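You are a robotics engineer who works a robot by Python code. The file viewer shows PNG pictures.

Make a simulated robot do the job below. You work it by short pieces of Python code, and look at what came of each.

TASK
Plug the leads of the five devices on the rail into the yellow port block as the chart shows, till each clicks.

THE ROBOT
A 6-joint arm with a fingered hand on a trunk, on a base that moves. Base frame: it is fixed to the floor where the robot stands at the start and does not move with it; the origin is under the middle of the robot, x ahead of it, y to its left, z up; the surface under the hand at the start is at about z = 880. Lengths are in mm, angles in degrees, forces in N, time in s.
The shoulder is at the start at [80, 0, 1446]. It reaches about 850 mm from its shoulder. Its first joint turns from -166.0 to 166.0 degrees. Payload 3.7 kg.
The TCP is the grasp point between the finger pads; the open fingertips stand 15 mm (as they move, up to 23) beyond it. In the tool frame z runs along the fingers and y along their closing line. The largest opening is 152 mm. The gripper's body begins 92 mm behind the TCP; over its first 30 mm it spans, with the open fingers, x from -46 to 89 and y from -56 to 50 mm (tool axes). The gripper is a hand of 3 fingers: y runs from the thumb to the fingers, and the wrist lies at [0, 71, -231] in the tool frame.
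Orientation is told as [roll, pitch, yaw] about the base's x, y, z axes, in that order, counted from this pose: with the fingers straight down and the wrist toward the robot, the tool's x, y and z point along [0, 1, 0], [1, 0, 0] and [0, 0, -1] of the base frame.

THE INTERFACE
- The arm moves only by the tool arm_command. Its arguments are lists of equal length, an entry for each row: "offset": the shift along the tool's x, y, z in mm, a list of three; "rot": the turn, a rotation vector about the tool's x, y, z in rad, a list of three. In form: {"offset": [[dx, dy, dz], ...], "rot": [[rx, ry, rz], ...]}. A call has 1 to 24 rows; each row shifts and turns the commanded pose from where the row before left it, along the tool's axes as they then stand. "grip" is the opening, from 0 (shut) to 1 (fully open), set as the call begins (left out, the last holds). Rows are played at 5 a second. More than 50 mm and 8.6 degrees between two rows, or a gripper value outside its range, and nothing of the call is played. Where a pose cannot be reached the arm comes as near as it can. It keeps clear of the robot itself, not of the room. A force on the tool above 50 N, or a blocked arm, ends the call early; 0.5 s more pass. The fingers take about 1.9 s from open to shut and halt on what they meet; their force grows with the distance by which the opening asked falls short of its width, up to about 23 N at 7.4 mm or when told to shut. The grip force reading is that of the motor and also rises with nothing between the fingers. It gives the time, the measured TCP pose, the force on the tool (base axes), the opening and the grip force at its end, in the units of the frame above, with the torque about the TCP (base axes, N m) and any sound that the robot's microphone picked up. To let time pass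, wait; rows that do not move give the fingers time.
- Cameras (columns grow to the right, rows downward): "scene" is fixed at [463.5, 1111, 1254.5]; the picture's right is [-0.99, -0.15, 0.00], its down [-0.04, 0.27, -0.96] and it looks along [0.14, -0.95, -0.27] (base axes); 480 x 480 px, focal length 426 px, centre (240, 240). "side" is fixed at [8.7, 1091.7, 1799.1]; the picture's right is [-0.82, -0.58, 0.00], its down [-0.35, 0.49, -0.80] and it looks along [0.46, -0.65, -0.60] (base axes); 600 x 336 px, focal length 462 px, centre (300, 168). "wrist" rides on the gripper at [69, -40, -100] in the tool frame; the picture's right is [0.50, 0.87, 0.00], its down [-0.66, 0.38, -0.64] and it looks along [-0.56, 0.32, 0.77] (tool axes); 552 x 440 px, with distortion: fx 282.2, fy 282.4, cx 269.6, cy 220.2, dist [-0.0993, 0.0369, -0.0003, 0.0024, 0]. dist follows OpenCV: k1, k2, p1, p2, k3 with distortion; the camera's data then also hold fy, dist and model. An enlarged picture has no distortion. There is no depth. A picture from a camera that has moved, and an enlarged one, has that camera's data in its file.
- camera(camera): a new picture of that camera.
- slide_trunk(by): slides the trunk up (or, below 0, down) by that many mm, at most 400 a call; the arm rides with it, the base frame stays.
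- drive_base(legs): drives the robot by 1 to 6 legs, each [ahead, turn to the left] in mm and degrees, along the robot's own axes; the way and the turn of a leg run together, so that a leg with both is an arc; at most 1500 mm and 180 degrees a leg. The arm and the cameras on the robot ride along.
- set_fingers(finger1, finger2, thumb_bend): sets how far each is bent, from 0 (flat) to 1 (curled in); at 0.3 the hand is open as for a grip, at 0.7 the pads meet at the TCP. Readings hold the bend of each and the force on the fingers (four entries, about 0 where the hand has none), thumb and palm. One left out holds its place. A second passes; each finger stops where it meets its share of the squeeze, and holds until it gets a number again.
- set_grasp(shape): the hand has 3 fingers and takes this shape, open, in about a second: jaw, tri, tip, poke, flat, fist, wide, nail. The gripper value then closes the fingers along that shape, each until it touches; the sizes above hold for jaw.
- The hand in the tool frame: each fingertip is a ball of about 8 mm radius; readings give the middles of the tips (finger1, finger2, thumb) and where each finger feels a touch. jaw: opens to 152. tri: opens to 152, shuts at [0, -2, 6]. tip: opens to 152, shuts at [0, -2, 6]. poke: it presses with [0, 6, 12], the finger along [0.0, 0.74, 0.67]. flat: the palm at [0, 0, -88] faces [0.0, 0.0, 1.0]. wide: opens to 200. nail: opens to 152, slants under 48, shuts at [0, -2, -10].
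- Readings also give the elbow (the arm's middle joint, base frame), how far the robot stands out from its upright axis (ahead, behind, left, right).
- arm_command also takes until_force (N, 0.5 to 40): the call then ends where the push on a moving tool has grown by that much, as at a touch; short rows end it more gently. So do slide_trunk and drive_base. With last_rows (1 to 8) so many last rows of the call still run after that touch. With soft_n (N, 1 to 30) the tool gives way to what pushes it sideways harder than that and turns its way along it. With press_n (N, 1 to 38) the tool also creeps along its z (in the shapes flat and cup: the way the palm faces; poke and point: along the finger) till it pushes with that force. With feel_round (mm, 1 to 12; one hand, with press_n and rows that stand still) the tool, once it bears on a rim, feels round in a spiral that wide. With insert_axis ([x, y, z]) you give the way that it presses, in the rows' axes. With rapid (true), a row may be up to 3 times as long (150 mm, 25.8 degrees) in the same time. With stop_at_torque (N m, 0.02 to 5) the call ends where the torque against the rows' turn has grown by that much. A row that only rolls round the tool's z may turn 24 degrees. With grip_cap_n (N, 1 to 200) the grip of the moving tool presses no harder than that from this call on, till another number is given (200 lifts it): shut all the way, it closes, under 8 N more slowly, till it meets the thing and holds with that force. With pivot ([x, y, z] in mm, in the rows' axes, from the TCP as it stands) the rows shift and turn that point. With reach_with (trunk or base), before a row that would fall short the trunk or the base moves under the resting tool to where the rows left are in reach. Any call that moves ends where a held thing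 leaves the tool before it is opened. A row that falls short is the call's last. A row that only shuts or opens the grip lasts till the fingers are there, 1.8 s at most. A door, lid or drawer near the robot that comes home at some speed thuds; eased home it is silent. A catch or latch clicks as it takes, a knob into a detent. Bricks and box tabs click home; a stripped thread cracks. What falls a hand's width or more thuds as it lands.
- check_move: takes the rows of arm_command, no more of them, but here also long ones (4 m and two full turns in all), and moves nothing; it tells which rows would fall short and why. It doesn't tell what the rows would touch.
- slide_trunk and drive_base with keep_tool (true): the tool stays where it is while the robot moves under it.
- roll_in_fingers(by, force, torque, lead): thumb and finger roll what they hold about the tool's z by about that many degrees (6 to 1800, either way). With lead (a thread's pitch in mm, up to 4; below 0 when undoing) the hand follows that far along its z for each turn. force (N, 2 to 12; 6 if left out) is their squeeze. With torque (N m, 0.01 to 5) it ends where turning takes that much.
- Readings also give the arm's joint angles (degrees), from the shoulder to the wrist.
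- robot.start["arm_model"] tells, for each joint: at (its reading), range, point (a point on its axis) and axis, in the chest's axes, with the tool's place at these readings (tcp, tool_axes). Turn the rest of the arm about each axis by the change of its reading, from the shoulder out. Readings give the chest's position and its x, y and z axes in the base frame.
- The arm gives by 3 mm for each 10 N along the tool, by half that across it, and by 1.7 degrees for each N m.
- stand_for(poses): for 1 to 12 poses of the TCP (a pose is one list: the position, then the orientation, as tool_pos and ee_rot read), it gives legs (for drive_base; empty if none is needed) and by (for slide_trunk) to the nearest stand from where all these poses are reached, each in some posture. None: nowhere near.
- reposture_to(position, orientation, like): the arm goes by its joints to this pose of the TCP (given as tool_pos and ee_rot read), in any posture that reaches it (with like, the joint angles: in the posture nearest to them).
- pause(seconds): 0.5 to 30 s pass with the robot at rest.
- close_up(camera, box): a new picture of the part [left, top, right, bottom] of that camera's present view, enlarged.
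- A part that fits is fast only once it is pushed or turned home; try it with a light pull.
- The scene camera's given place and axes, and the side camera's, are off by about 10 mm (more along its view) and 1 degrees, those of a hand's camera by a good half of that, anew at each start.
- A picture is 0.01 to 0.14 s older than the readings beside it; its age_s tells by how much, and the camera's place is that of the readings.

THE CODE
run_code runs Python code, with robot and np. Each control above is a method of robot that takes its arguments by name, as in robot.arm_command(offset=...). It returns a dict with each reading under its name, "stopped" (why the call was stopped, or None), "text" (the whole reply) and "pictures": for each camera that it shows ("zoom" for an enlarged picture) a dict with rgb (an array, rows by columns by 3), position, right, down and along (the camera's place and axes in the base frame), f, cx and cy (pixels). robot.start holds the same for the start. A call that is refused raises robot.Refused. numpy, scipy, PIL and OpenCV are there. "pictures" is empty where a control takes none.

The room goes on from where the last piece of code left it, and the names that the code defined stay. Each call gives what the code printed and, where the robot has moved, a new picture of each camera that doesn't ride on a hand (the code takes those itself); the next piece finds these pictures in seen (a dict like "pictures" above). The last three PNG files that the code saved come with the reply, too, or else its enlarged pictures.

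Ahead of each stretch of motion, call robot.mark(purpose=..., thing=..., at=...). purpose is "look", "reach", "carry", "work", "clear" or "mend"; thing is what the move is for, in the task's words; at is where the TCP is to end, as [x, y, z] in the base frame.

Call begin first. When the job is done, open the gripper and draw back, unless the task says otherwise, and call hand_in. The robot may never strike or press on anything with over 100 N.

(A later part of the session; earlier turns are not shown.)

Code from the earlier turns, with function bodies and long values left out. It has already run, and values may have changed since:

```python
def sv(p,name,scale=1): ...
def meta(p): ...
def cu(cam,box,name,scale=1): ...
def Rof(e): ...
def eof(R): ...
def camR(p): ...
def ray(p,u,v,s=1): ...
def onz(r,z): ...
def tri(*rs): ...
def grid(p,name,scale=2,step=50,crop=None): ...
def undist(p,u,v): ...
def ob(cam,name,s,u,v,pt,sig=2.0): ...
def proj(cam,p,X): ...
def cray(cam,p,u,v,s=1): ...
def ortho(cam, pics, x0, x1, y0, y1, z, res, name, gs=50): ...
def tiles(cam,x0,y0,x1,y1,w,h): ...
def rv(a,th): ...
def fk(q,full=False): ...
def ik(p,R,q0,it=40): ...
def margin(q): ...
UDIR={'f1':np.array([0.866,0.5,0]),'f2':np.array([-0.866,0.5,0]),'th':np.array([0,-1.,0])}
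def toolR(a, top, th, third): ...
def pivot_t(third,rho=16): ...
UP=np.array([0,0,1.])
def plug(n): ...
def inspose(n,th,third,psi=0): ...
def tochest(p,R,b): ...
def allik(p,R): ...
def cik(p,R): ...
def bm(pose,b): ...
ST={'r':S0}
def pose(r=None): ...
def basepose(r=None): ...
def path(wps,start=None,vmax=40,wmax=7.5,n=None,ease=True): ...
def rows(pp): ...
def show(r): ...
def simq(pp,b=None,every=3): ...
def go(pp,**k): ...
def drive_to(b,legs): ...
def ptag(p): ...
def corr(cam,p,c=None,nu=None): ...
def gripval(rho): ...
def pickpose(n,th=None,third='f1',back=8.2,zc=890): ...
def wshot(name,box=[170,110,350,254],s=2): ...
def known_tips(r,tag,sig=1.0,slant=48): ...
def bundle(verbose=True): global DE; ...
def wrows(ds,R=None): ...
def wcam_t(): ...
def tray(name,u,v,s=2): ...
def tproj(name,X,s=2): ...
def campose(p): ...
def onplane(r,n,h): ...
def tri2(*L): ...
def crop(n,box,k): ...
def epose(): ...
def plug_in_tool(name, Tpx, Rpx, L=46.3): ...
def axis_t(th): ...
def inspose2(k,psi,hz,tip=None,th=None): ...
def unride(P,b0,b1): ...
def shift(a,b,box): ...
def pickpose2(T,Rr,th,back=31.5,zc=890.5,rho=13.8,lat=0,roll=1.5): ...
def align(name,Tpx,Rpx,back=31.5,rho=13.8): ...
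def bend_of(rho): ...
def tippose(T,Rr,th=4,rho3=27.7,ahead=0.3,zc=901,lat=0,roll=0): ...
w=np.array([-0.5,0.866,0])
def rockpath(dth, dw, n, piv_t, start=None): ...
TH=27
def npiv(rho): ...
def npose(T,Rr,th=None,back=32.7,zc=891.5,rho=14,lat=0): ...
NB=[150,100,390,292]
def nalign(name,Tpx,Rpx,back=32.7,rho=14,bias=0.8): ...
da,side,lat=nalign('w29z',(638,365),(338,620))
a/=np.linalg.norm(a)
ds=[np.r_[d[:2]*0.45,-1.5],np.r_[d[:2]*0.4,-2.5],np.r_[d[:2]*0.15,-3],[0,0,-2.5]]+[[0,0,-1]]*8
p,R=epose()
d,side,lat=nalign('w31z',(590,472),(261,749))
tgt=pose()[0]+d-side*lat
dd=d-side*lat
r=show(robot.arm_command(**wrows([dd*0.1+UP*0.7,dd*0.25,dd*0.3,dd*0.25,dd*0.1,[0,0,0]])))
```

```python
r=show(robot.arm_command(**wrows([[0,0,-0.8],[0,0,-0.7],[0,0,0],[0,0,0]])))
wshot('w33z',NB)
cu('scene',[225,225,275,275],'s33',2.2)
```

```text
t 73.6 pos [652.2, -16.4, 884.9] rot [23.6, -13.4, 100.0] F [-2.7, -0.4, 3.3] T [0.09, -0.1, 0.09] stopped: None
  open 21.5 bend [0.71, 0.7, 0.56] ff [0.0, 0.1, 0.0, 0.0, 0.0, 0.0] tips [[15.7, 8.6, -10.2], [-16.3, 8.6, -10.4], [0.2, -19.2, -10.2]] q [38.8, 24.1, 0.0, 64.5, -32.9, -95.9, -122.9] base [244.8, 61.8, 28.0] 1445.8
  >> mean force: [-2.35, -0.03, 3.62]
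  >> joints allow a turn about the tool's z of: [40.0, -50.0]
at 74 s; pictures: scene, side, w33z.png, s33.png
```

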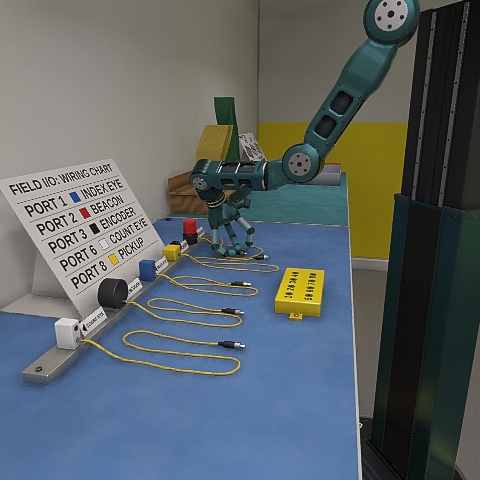

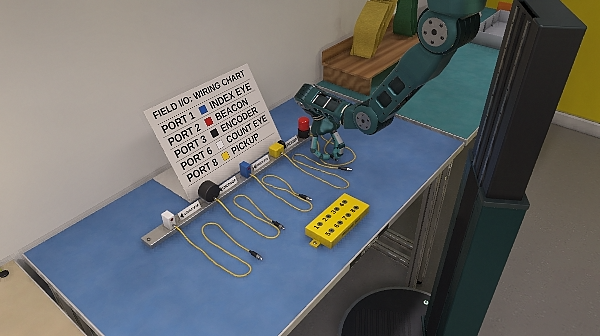

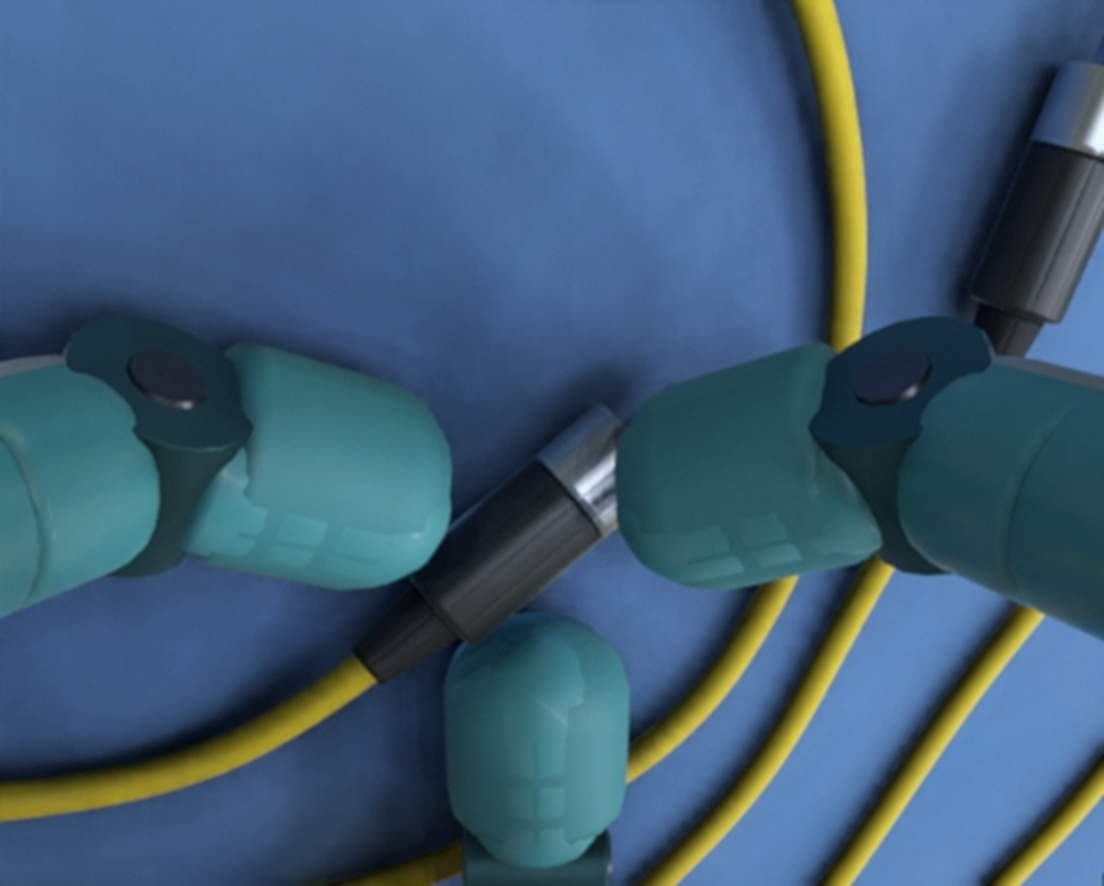

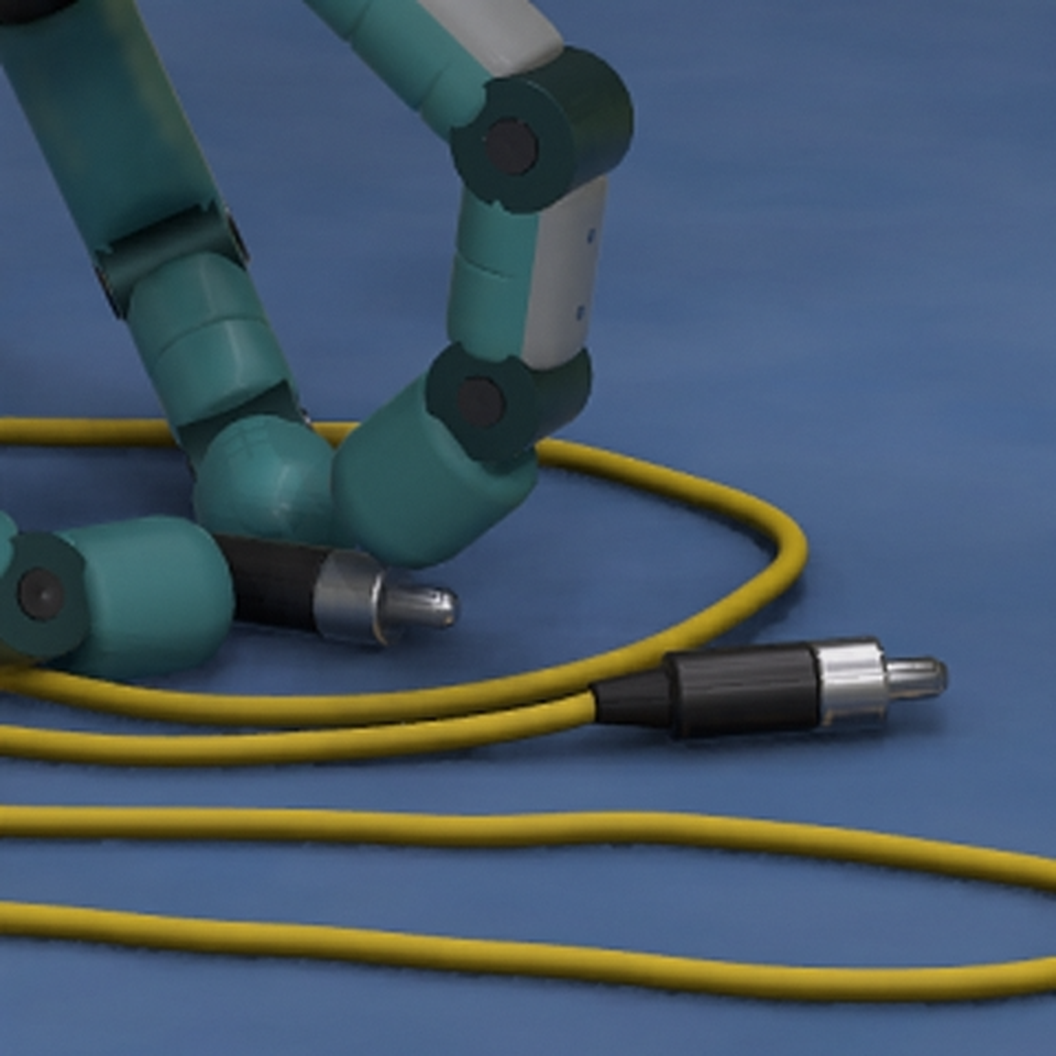

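```python
p,R=epose()
tips=np.array(ST['r']['fingertips'])
for k,t in zip(['f1','f2','th'],tips):
    u=UDIR[k]/np.linalg.norm(UDIR[k]); s=np.radians(79)
    e=-u*np.sin(s)+UP*np.cos(s); n=u*np.cos(s)+UP*np.sin(s); l=np.cross(e,n)
    print(k,(p+R@t).round(1),[ (p+R@(t+7*e+7.6*n+sg*5.6*l)).round(1) for sg in(1,-1)], 'DIP',(p+R@(t-20*e)).round(1))
print(p,eof(R))
cu('scene',[215,235,255,275],'s33b',2.2)
cu('side',[305,140,345,166],'d33b',2)
```

```text
f1 [640.7 -13.6 904. ] [array([643.2,  -8.4, 893.7]), array([639.9, -19.1, 893.7])] DIP [625.6  -9.  916.3]
f2 [669.2  -5.6 891.8] [array([665. , -12.1, 882.9]), array([658.4,  -4.2, 887.3])] DIP [684.3   7.5 890.8]
th [659.1 -36.4 891.5] [array([649.5, -31.3, 887.1]), array([659.4, -28.5, 882.8])] DIP [664.1 -55.7 890.4]
[651.71 -16.48 886.8 ] [ 23.49 -13.39  99.96]
at 74 s; pictures: s33b.png, d33b.png
```

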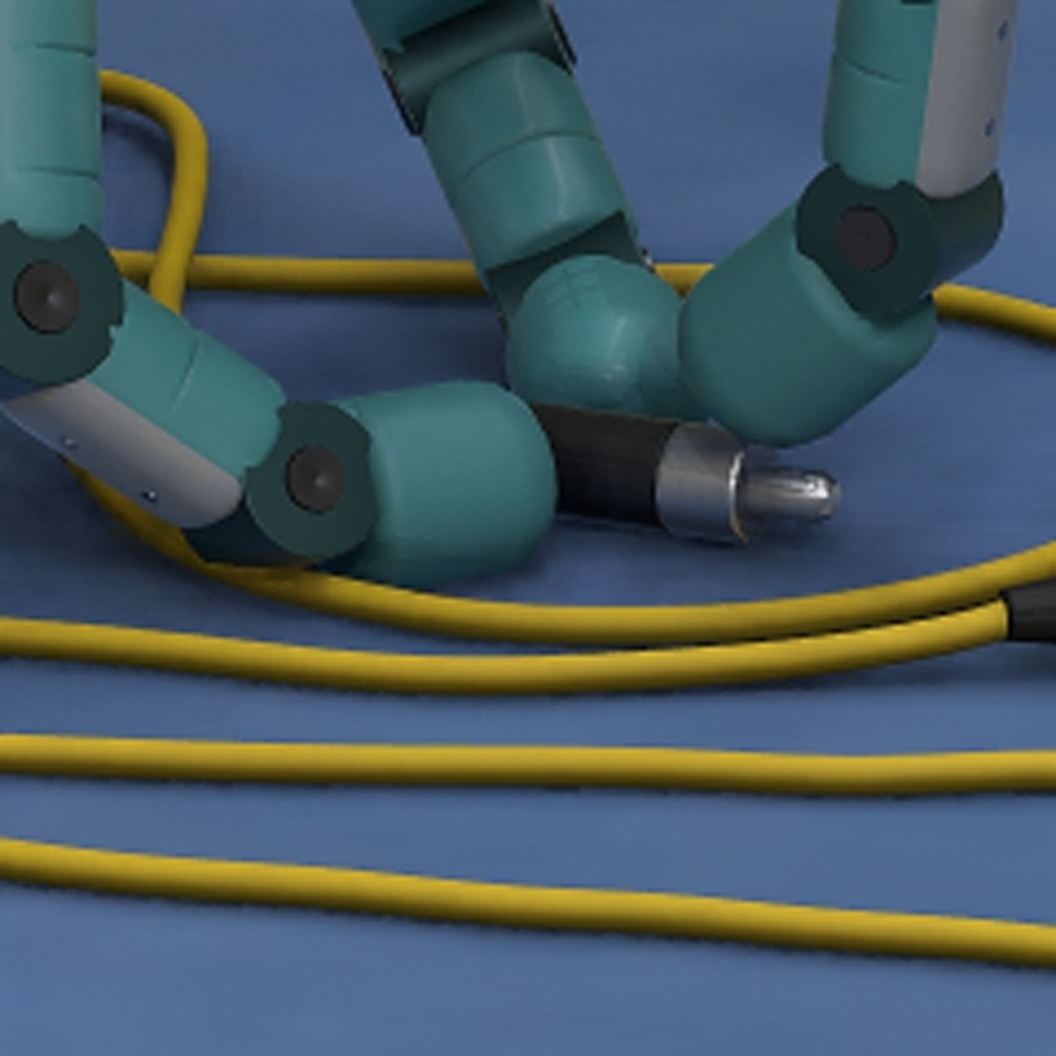

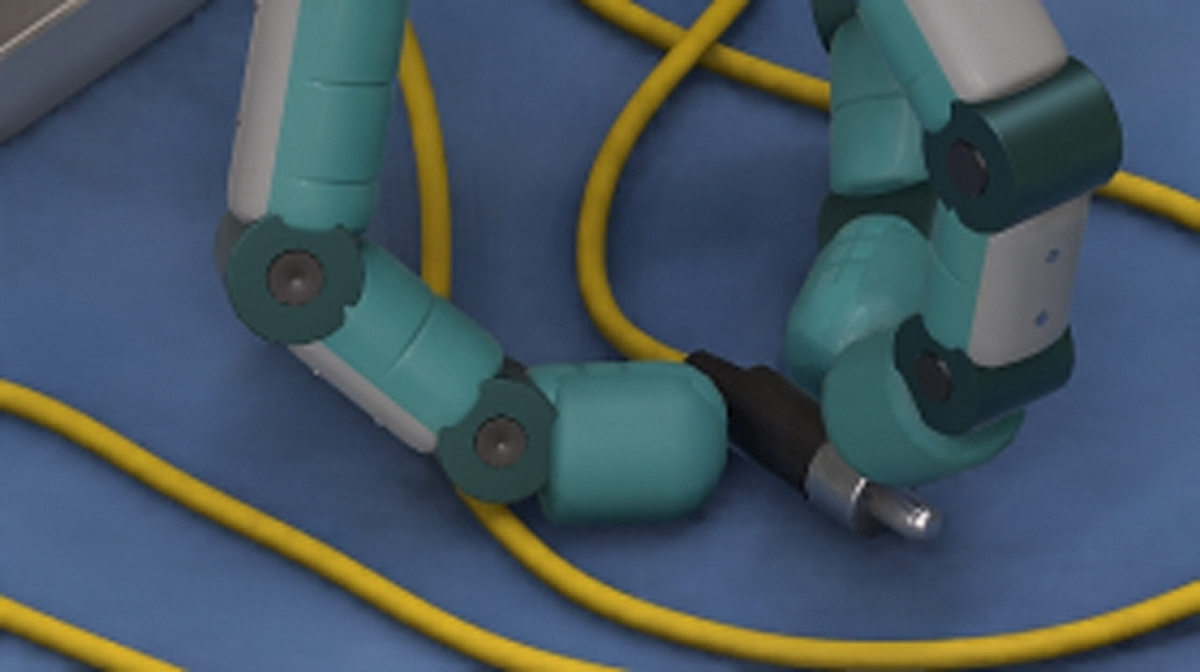

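```python
r=show(robot.arm_command(**wrows([[0,0,0],[0,0,0],[0,0,0],[0,0,0],[0,0,0],[0,0,0]]),grip=0,grip_cap_n=10))
wshot('w34z',NB)
cu('scene',[215,235,255,275],'s34b',2.2)
cu('side',[305,140,345,166],'d34b',2)
```

```text
t 75.5 pos [653.7, -16.7, 884.2] rot [23.6, -13.3, 99.9] F [0.8, 0.4, 1.5] T [0.05, -0.03, 0.0] stopped: None
  open 7.8 bend [0.78, 0.73, 0.6] ff [4.3, 8.3, 0.1, 0.0, 8.8, 0.0] tips [[2.4, 2.2, -16.2], [-12.5, 7.2, -8.6], [0.2, -12.6, -8.3]] q [38.7, 24.1, 0.0, 64.4, -33.0, -95.9, -122.7] base [244.8, 61.8, 28.0] 1445.4
  >> mean force: [-1.07, 1.09, 4.34]
  >> touch: [[-2.3, -2.1, -9.5], [-9.2, -0.3, -4.1], [-4.1, -8.1, -3.3]]
  >> joints allow a turn about the tool's z of: [40.0, -50.0]
at 76 s; pictures: scene, side, w34z.png, s34b.png, d34b.png
```

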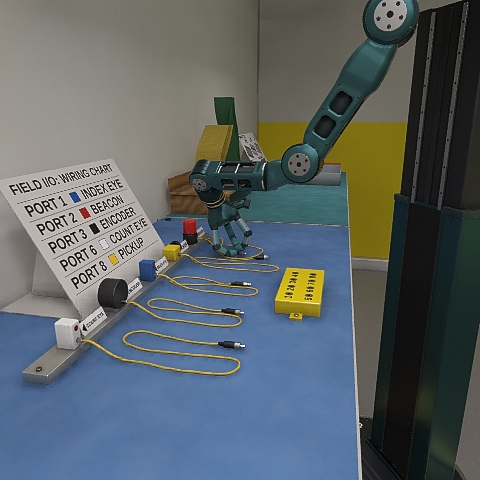

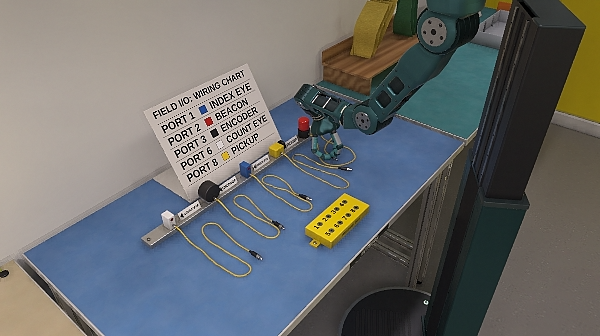

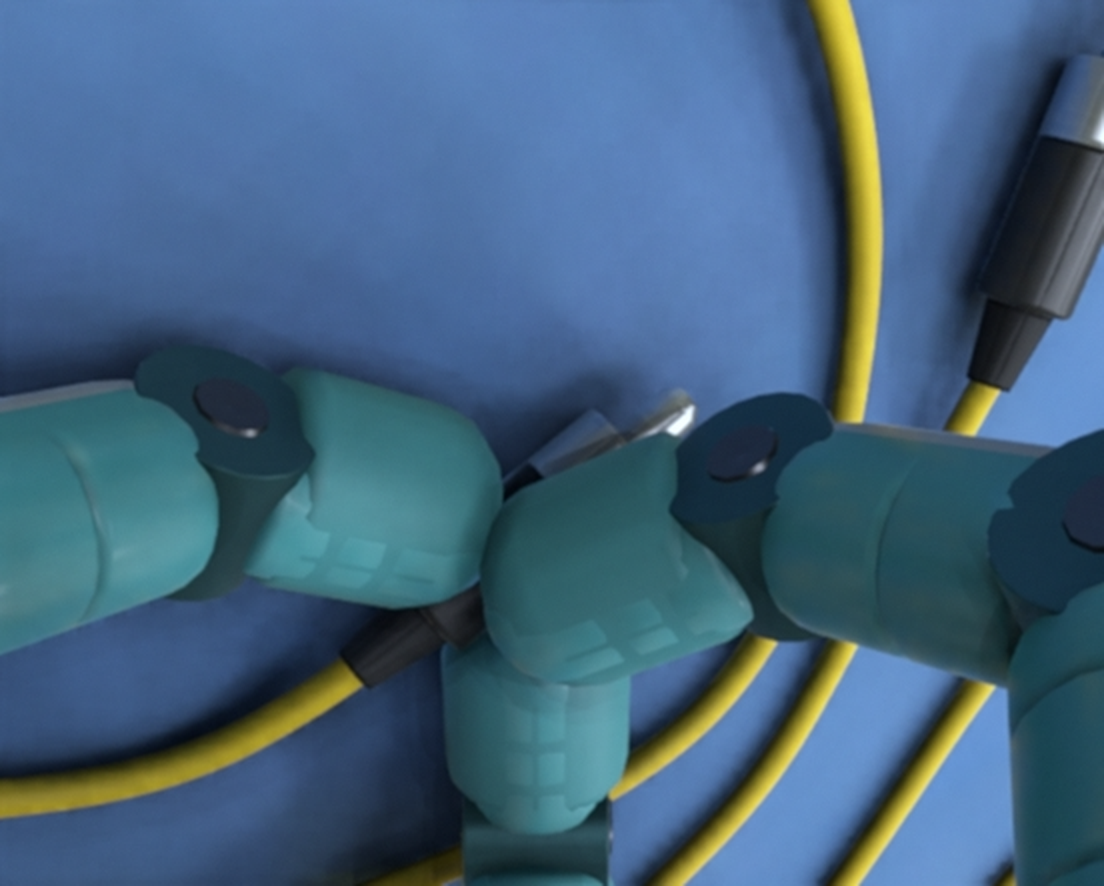

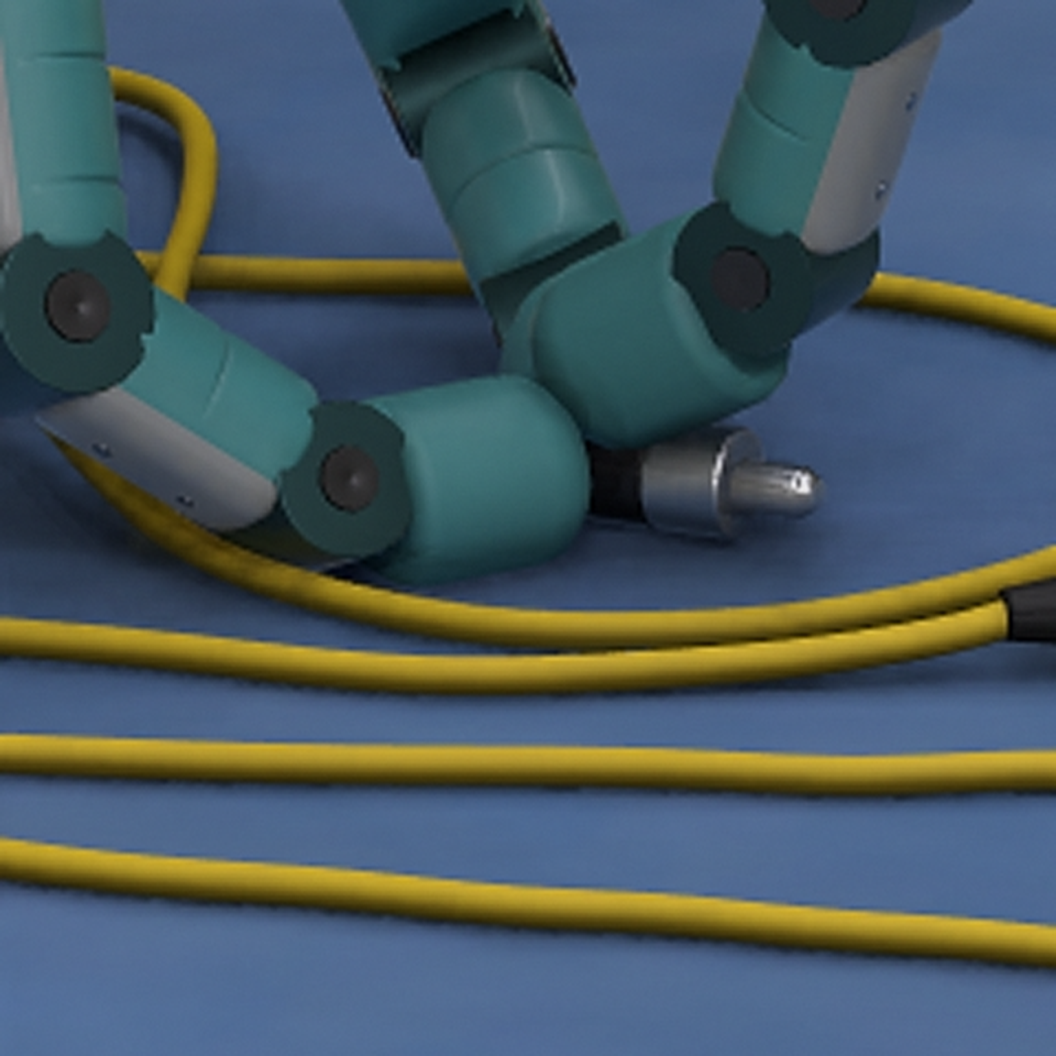

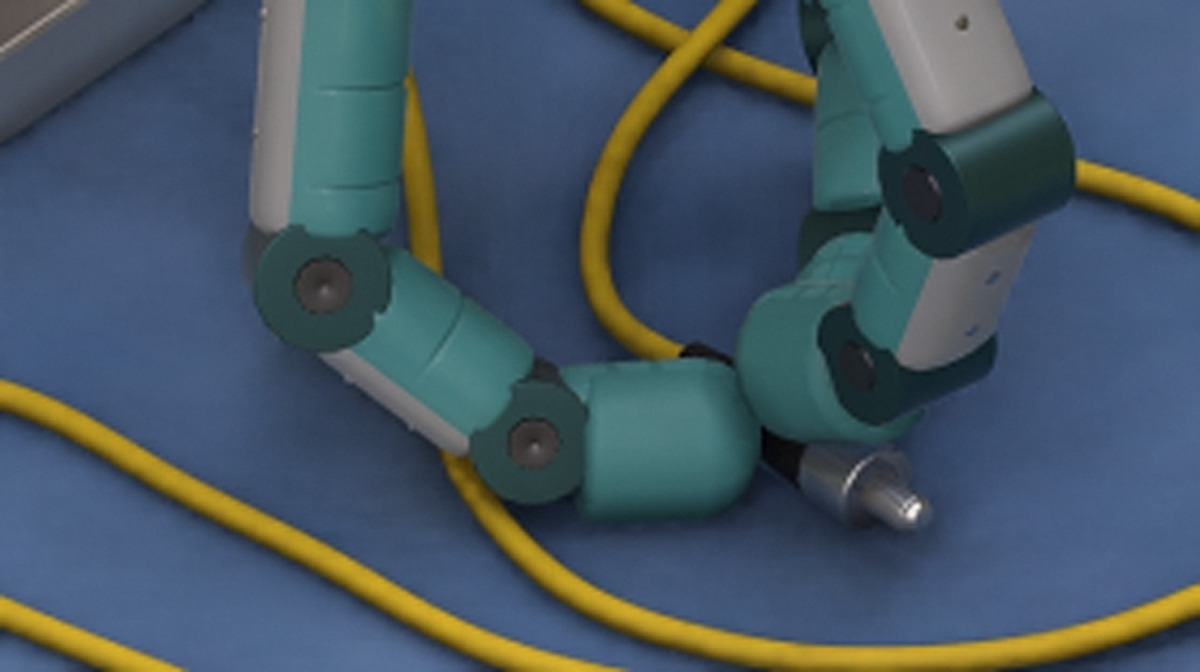

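```python
robot.mark(purpose='carry',thing="beacon's plug",at=[654,-17,910])
r=show(robot.arm_command(**wrows([[0,0,1.5],[0,0,2.5],[0,0,4],[0,0,5],[0,0,6],[0,0,4],[0,0,2],[0,0,0]])))
wshot('w35z',NB)
cu('scene',[215,225,255,265],'s35b',2.2)
cu('side',[305,134,345,160],'d35b',2)
```

```text
t 77.2 pos [652.8, -15.3, 909.6] rot [23.5, -13.2, 99.9] F [0.4, 0.0, -0.1] T [-0.02, -0.04, -0.02] stopped: None
  open 6.7 bend [0.78, 0.73, 0.6] ff [1.8, 8.2, 0.0, 0.1, 8.2, 0.0] tips [[3.8, 2.4, -14.4], [-12.5, 7.2, -8.6], [0.2, -12.6, -8.3]] q [38.7, 23.6, 0.0, 70.7, -33.6, -100.8, -126.0] base [244.8, 61.8, 28.0] 1445.5
  >> touch: [[-0.9, -1.1, -8.7], [-10.0, 0.4, -3.5], [-4.0, -8.1, -3.8]]
  >> joints allow a turn about the tool's z of: [40.0, -50.0]
at 77 s; pictures: scene, side, w35z.png, s35b.png, d35b.png
```

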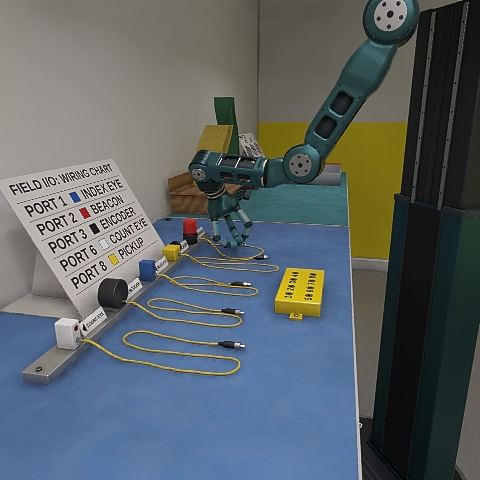

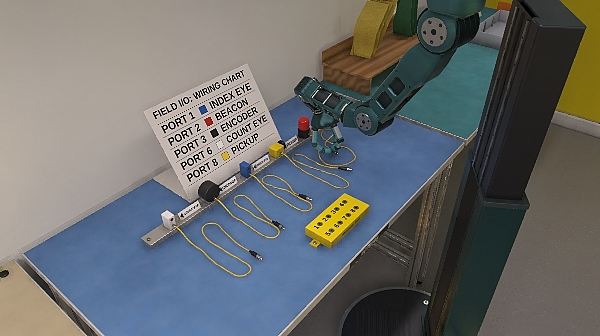

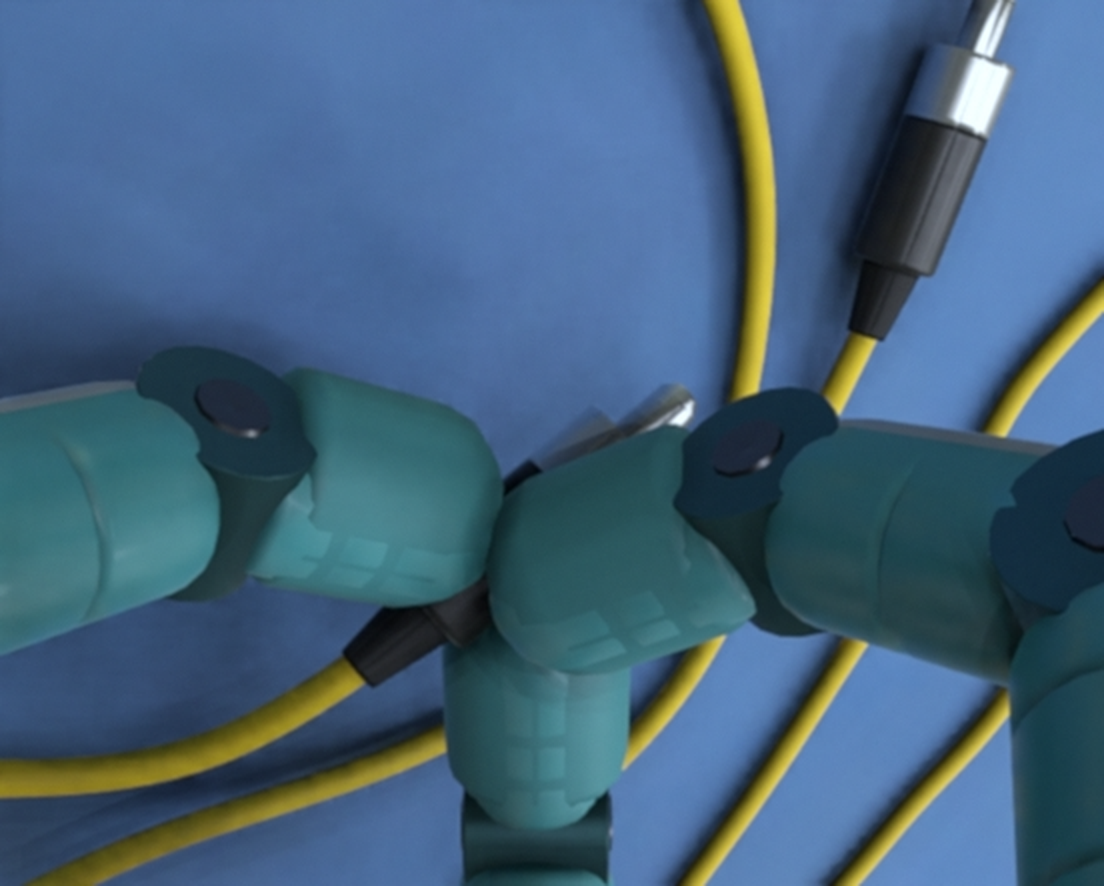

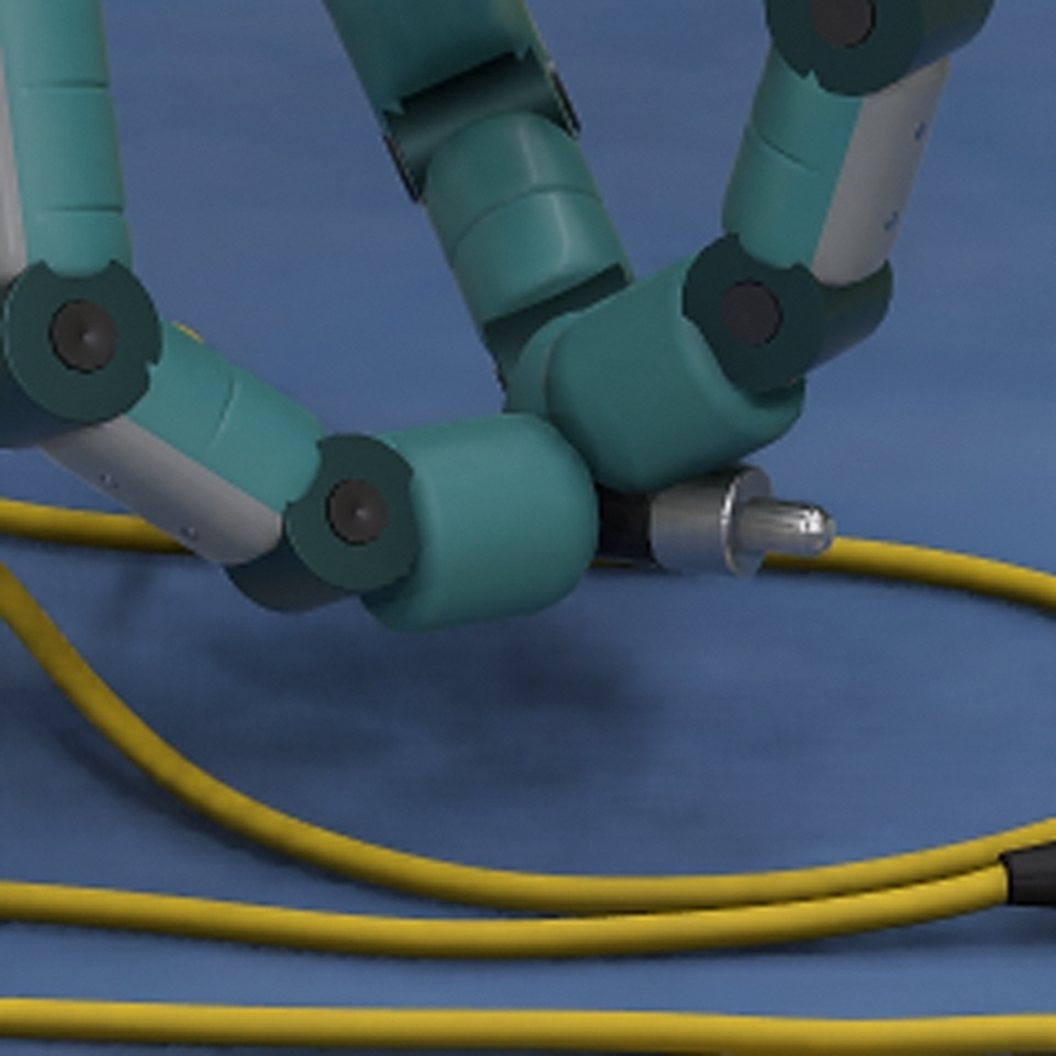

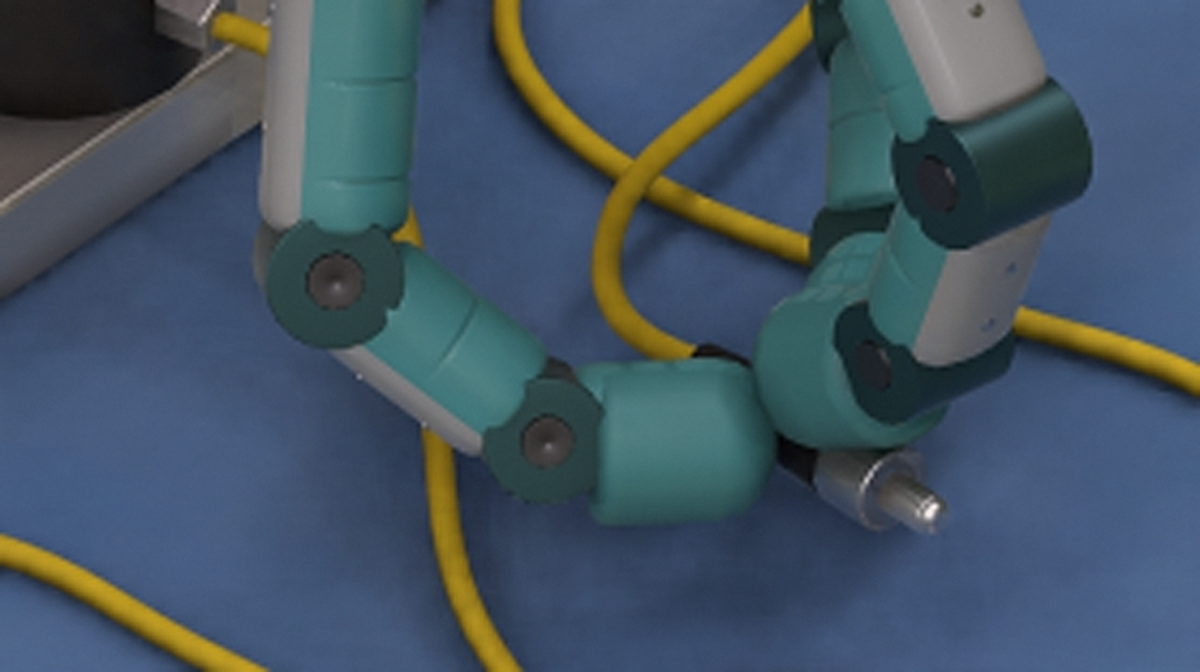

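```python
r=show(robot.arm_command(**wrows([[0,0,0]]*4),grip_cap_n=4))
wshot('w36z',NB)
cu('scene',[215,225,255,265],'s36b',2.2)
cu('side',[305,134,345,160],'d36b',2)
```

```text
t 78.5 pos [652.9, -15.3, 909.5] rot [23.7, -13.3, 99.8] F [0.5, 0.1, 0.4] T [0.05, 0.04, 0.01] stopped: None
  open 6.0 bend [0.77, 0.72, 0.6] ff [0.9, 5.3, 0.1, 0.1, 5.3, 0.0] tips [[5.2, 3.7, -12.4], [-12.5, 7.2, -8.6], [0.2, -12.6, -8.3]] q [38.7, 23.6, 0.0, 70.6, -33.5, -100.8, -126.0] base [244.8, 61.8, 28.0] 1445.5
  >> mean force: [0.09, -0.38, -0.34]
  >> touch: [[0.4, -0.1, -6.6], [-9.9, 0.1, -4.2], [-4.3, -7.3, -3.9]]
  >> joints allow a turn about the tool's z of: [40.0, -50.0]
at 78 s; pictures: scene, side, w36z.png, s36b.png, d36b.png
```

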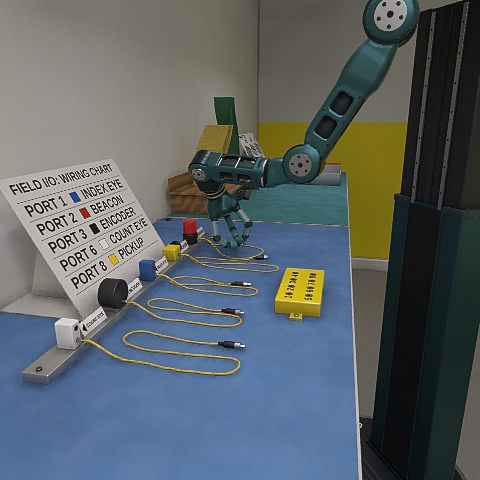

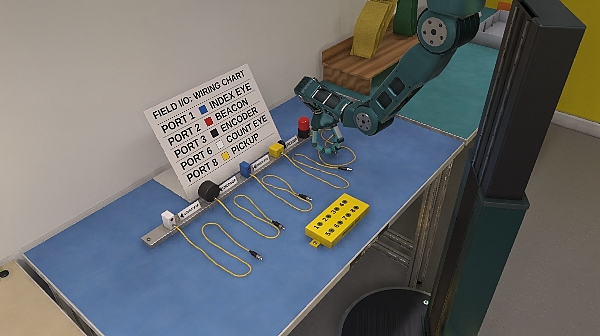

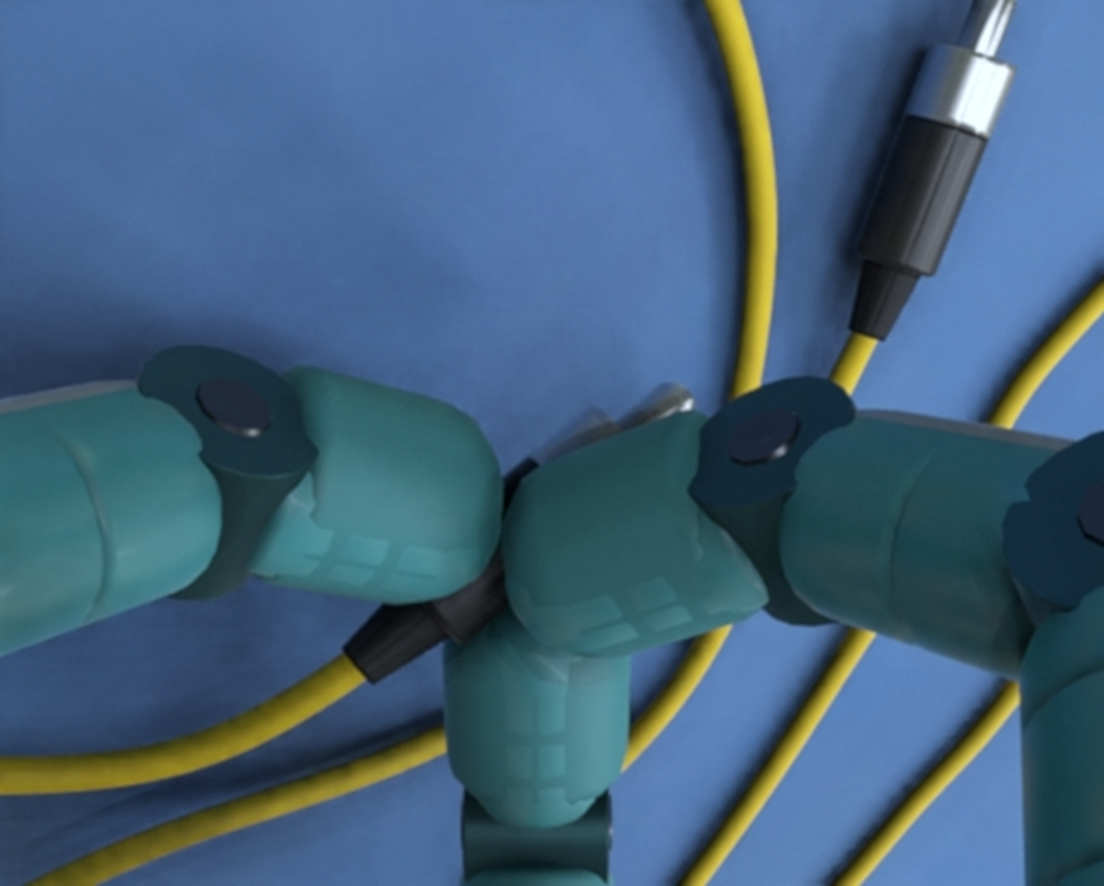

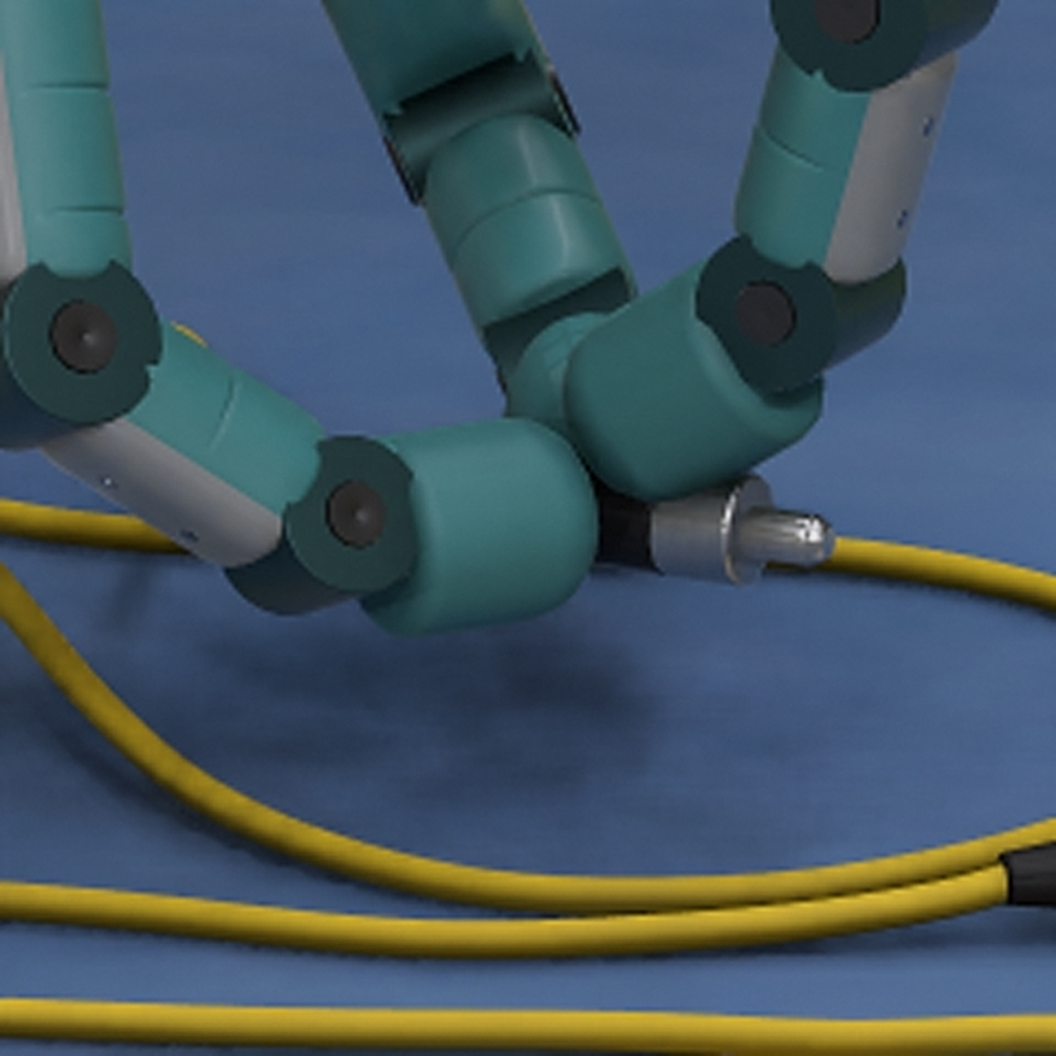

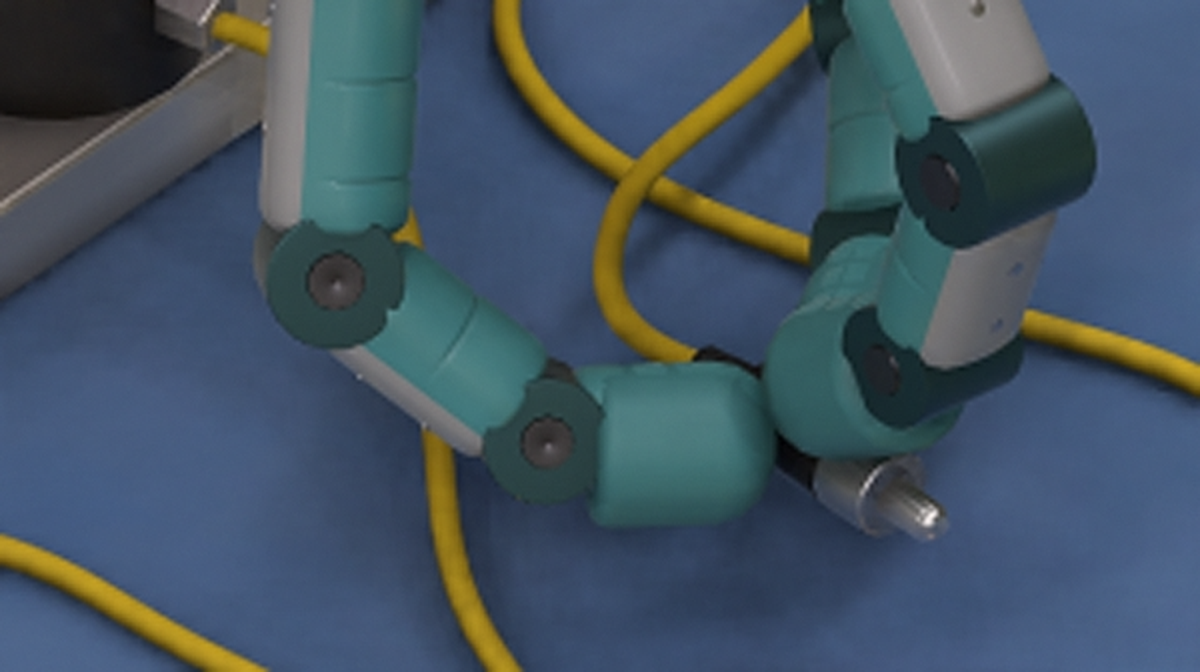

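```python
robot.mark(purpose='work',thing="beacon's plug",at=[653,-15,910])
r=show(robot.set_fingers(finger1=0.67))
wshot('w37z',NB)
cu('scene',[215,225,255,265],'s37b',2.2)
cu('side',[305,134,345,160],'d37b',2)
```

```text
t 79.4 pos [652.9, -15.3, 909.4] rot [23.7, -13.3, 99.8] F [-0.4, -0.5, -0.3] T [-0.01, 0.0, -0.01] stopped: None
  open 3.9 bend [0.76, 0.72, 0.6] ff [1.6, 3.3, 0.0, 0.0, 3.8, 0.1] tips [[6.5, 4.6, -12.0], [-12.5, 7.0, -7.9], [0.2, -14.2, -8.7]] q [38.7, 23.6, 0.0, 70.6, -33.5, -100.8, -126.0] base [244.8, 61.8, 28.0] 1445.5
  >> mean force: [-0.06, -0.18, -0.28]
  >> touch: [[2.3, -0.7, -4.6], [-9.9, 0.4, -3.1], [-5.3, -8.6, -4.6]]
at 79 s; pictures: scene, side, w37z.png, s37b.png, d37b.png
```

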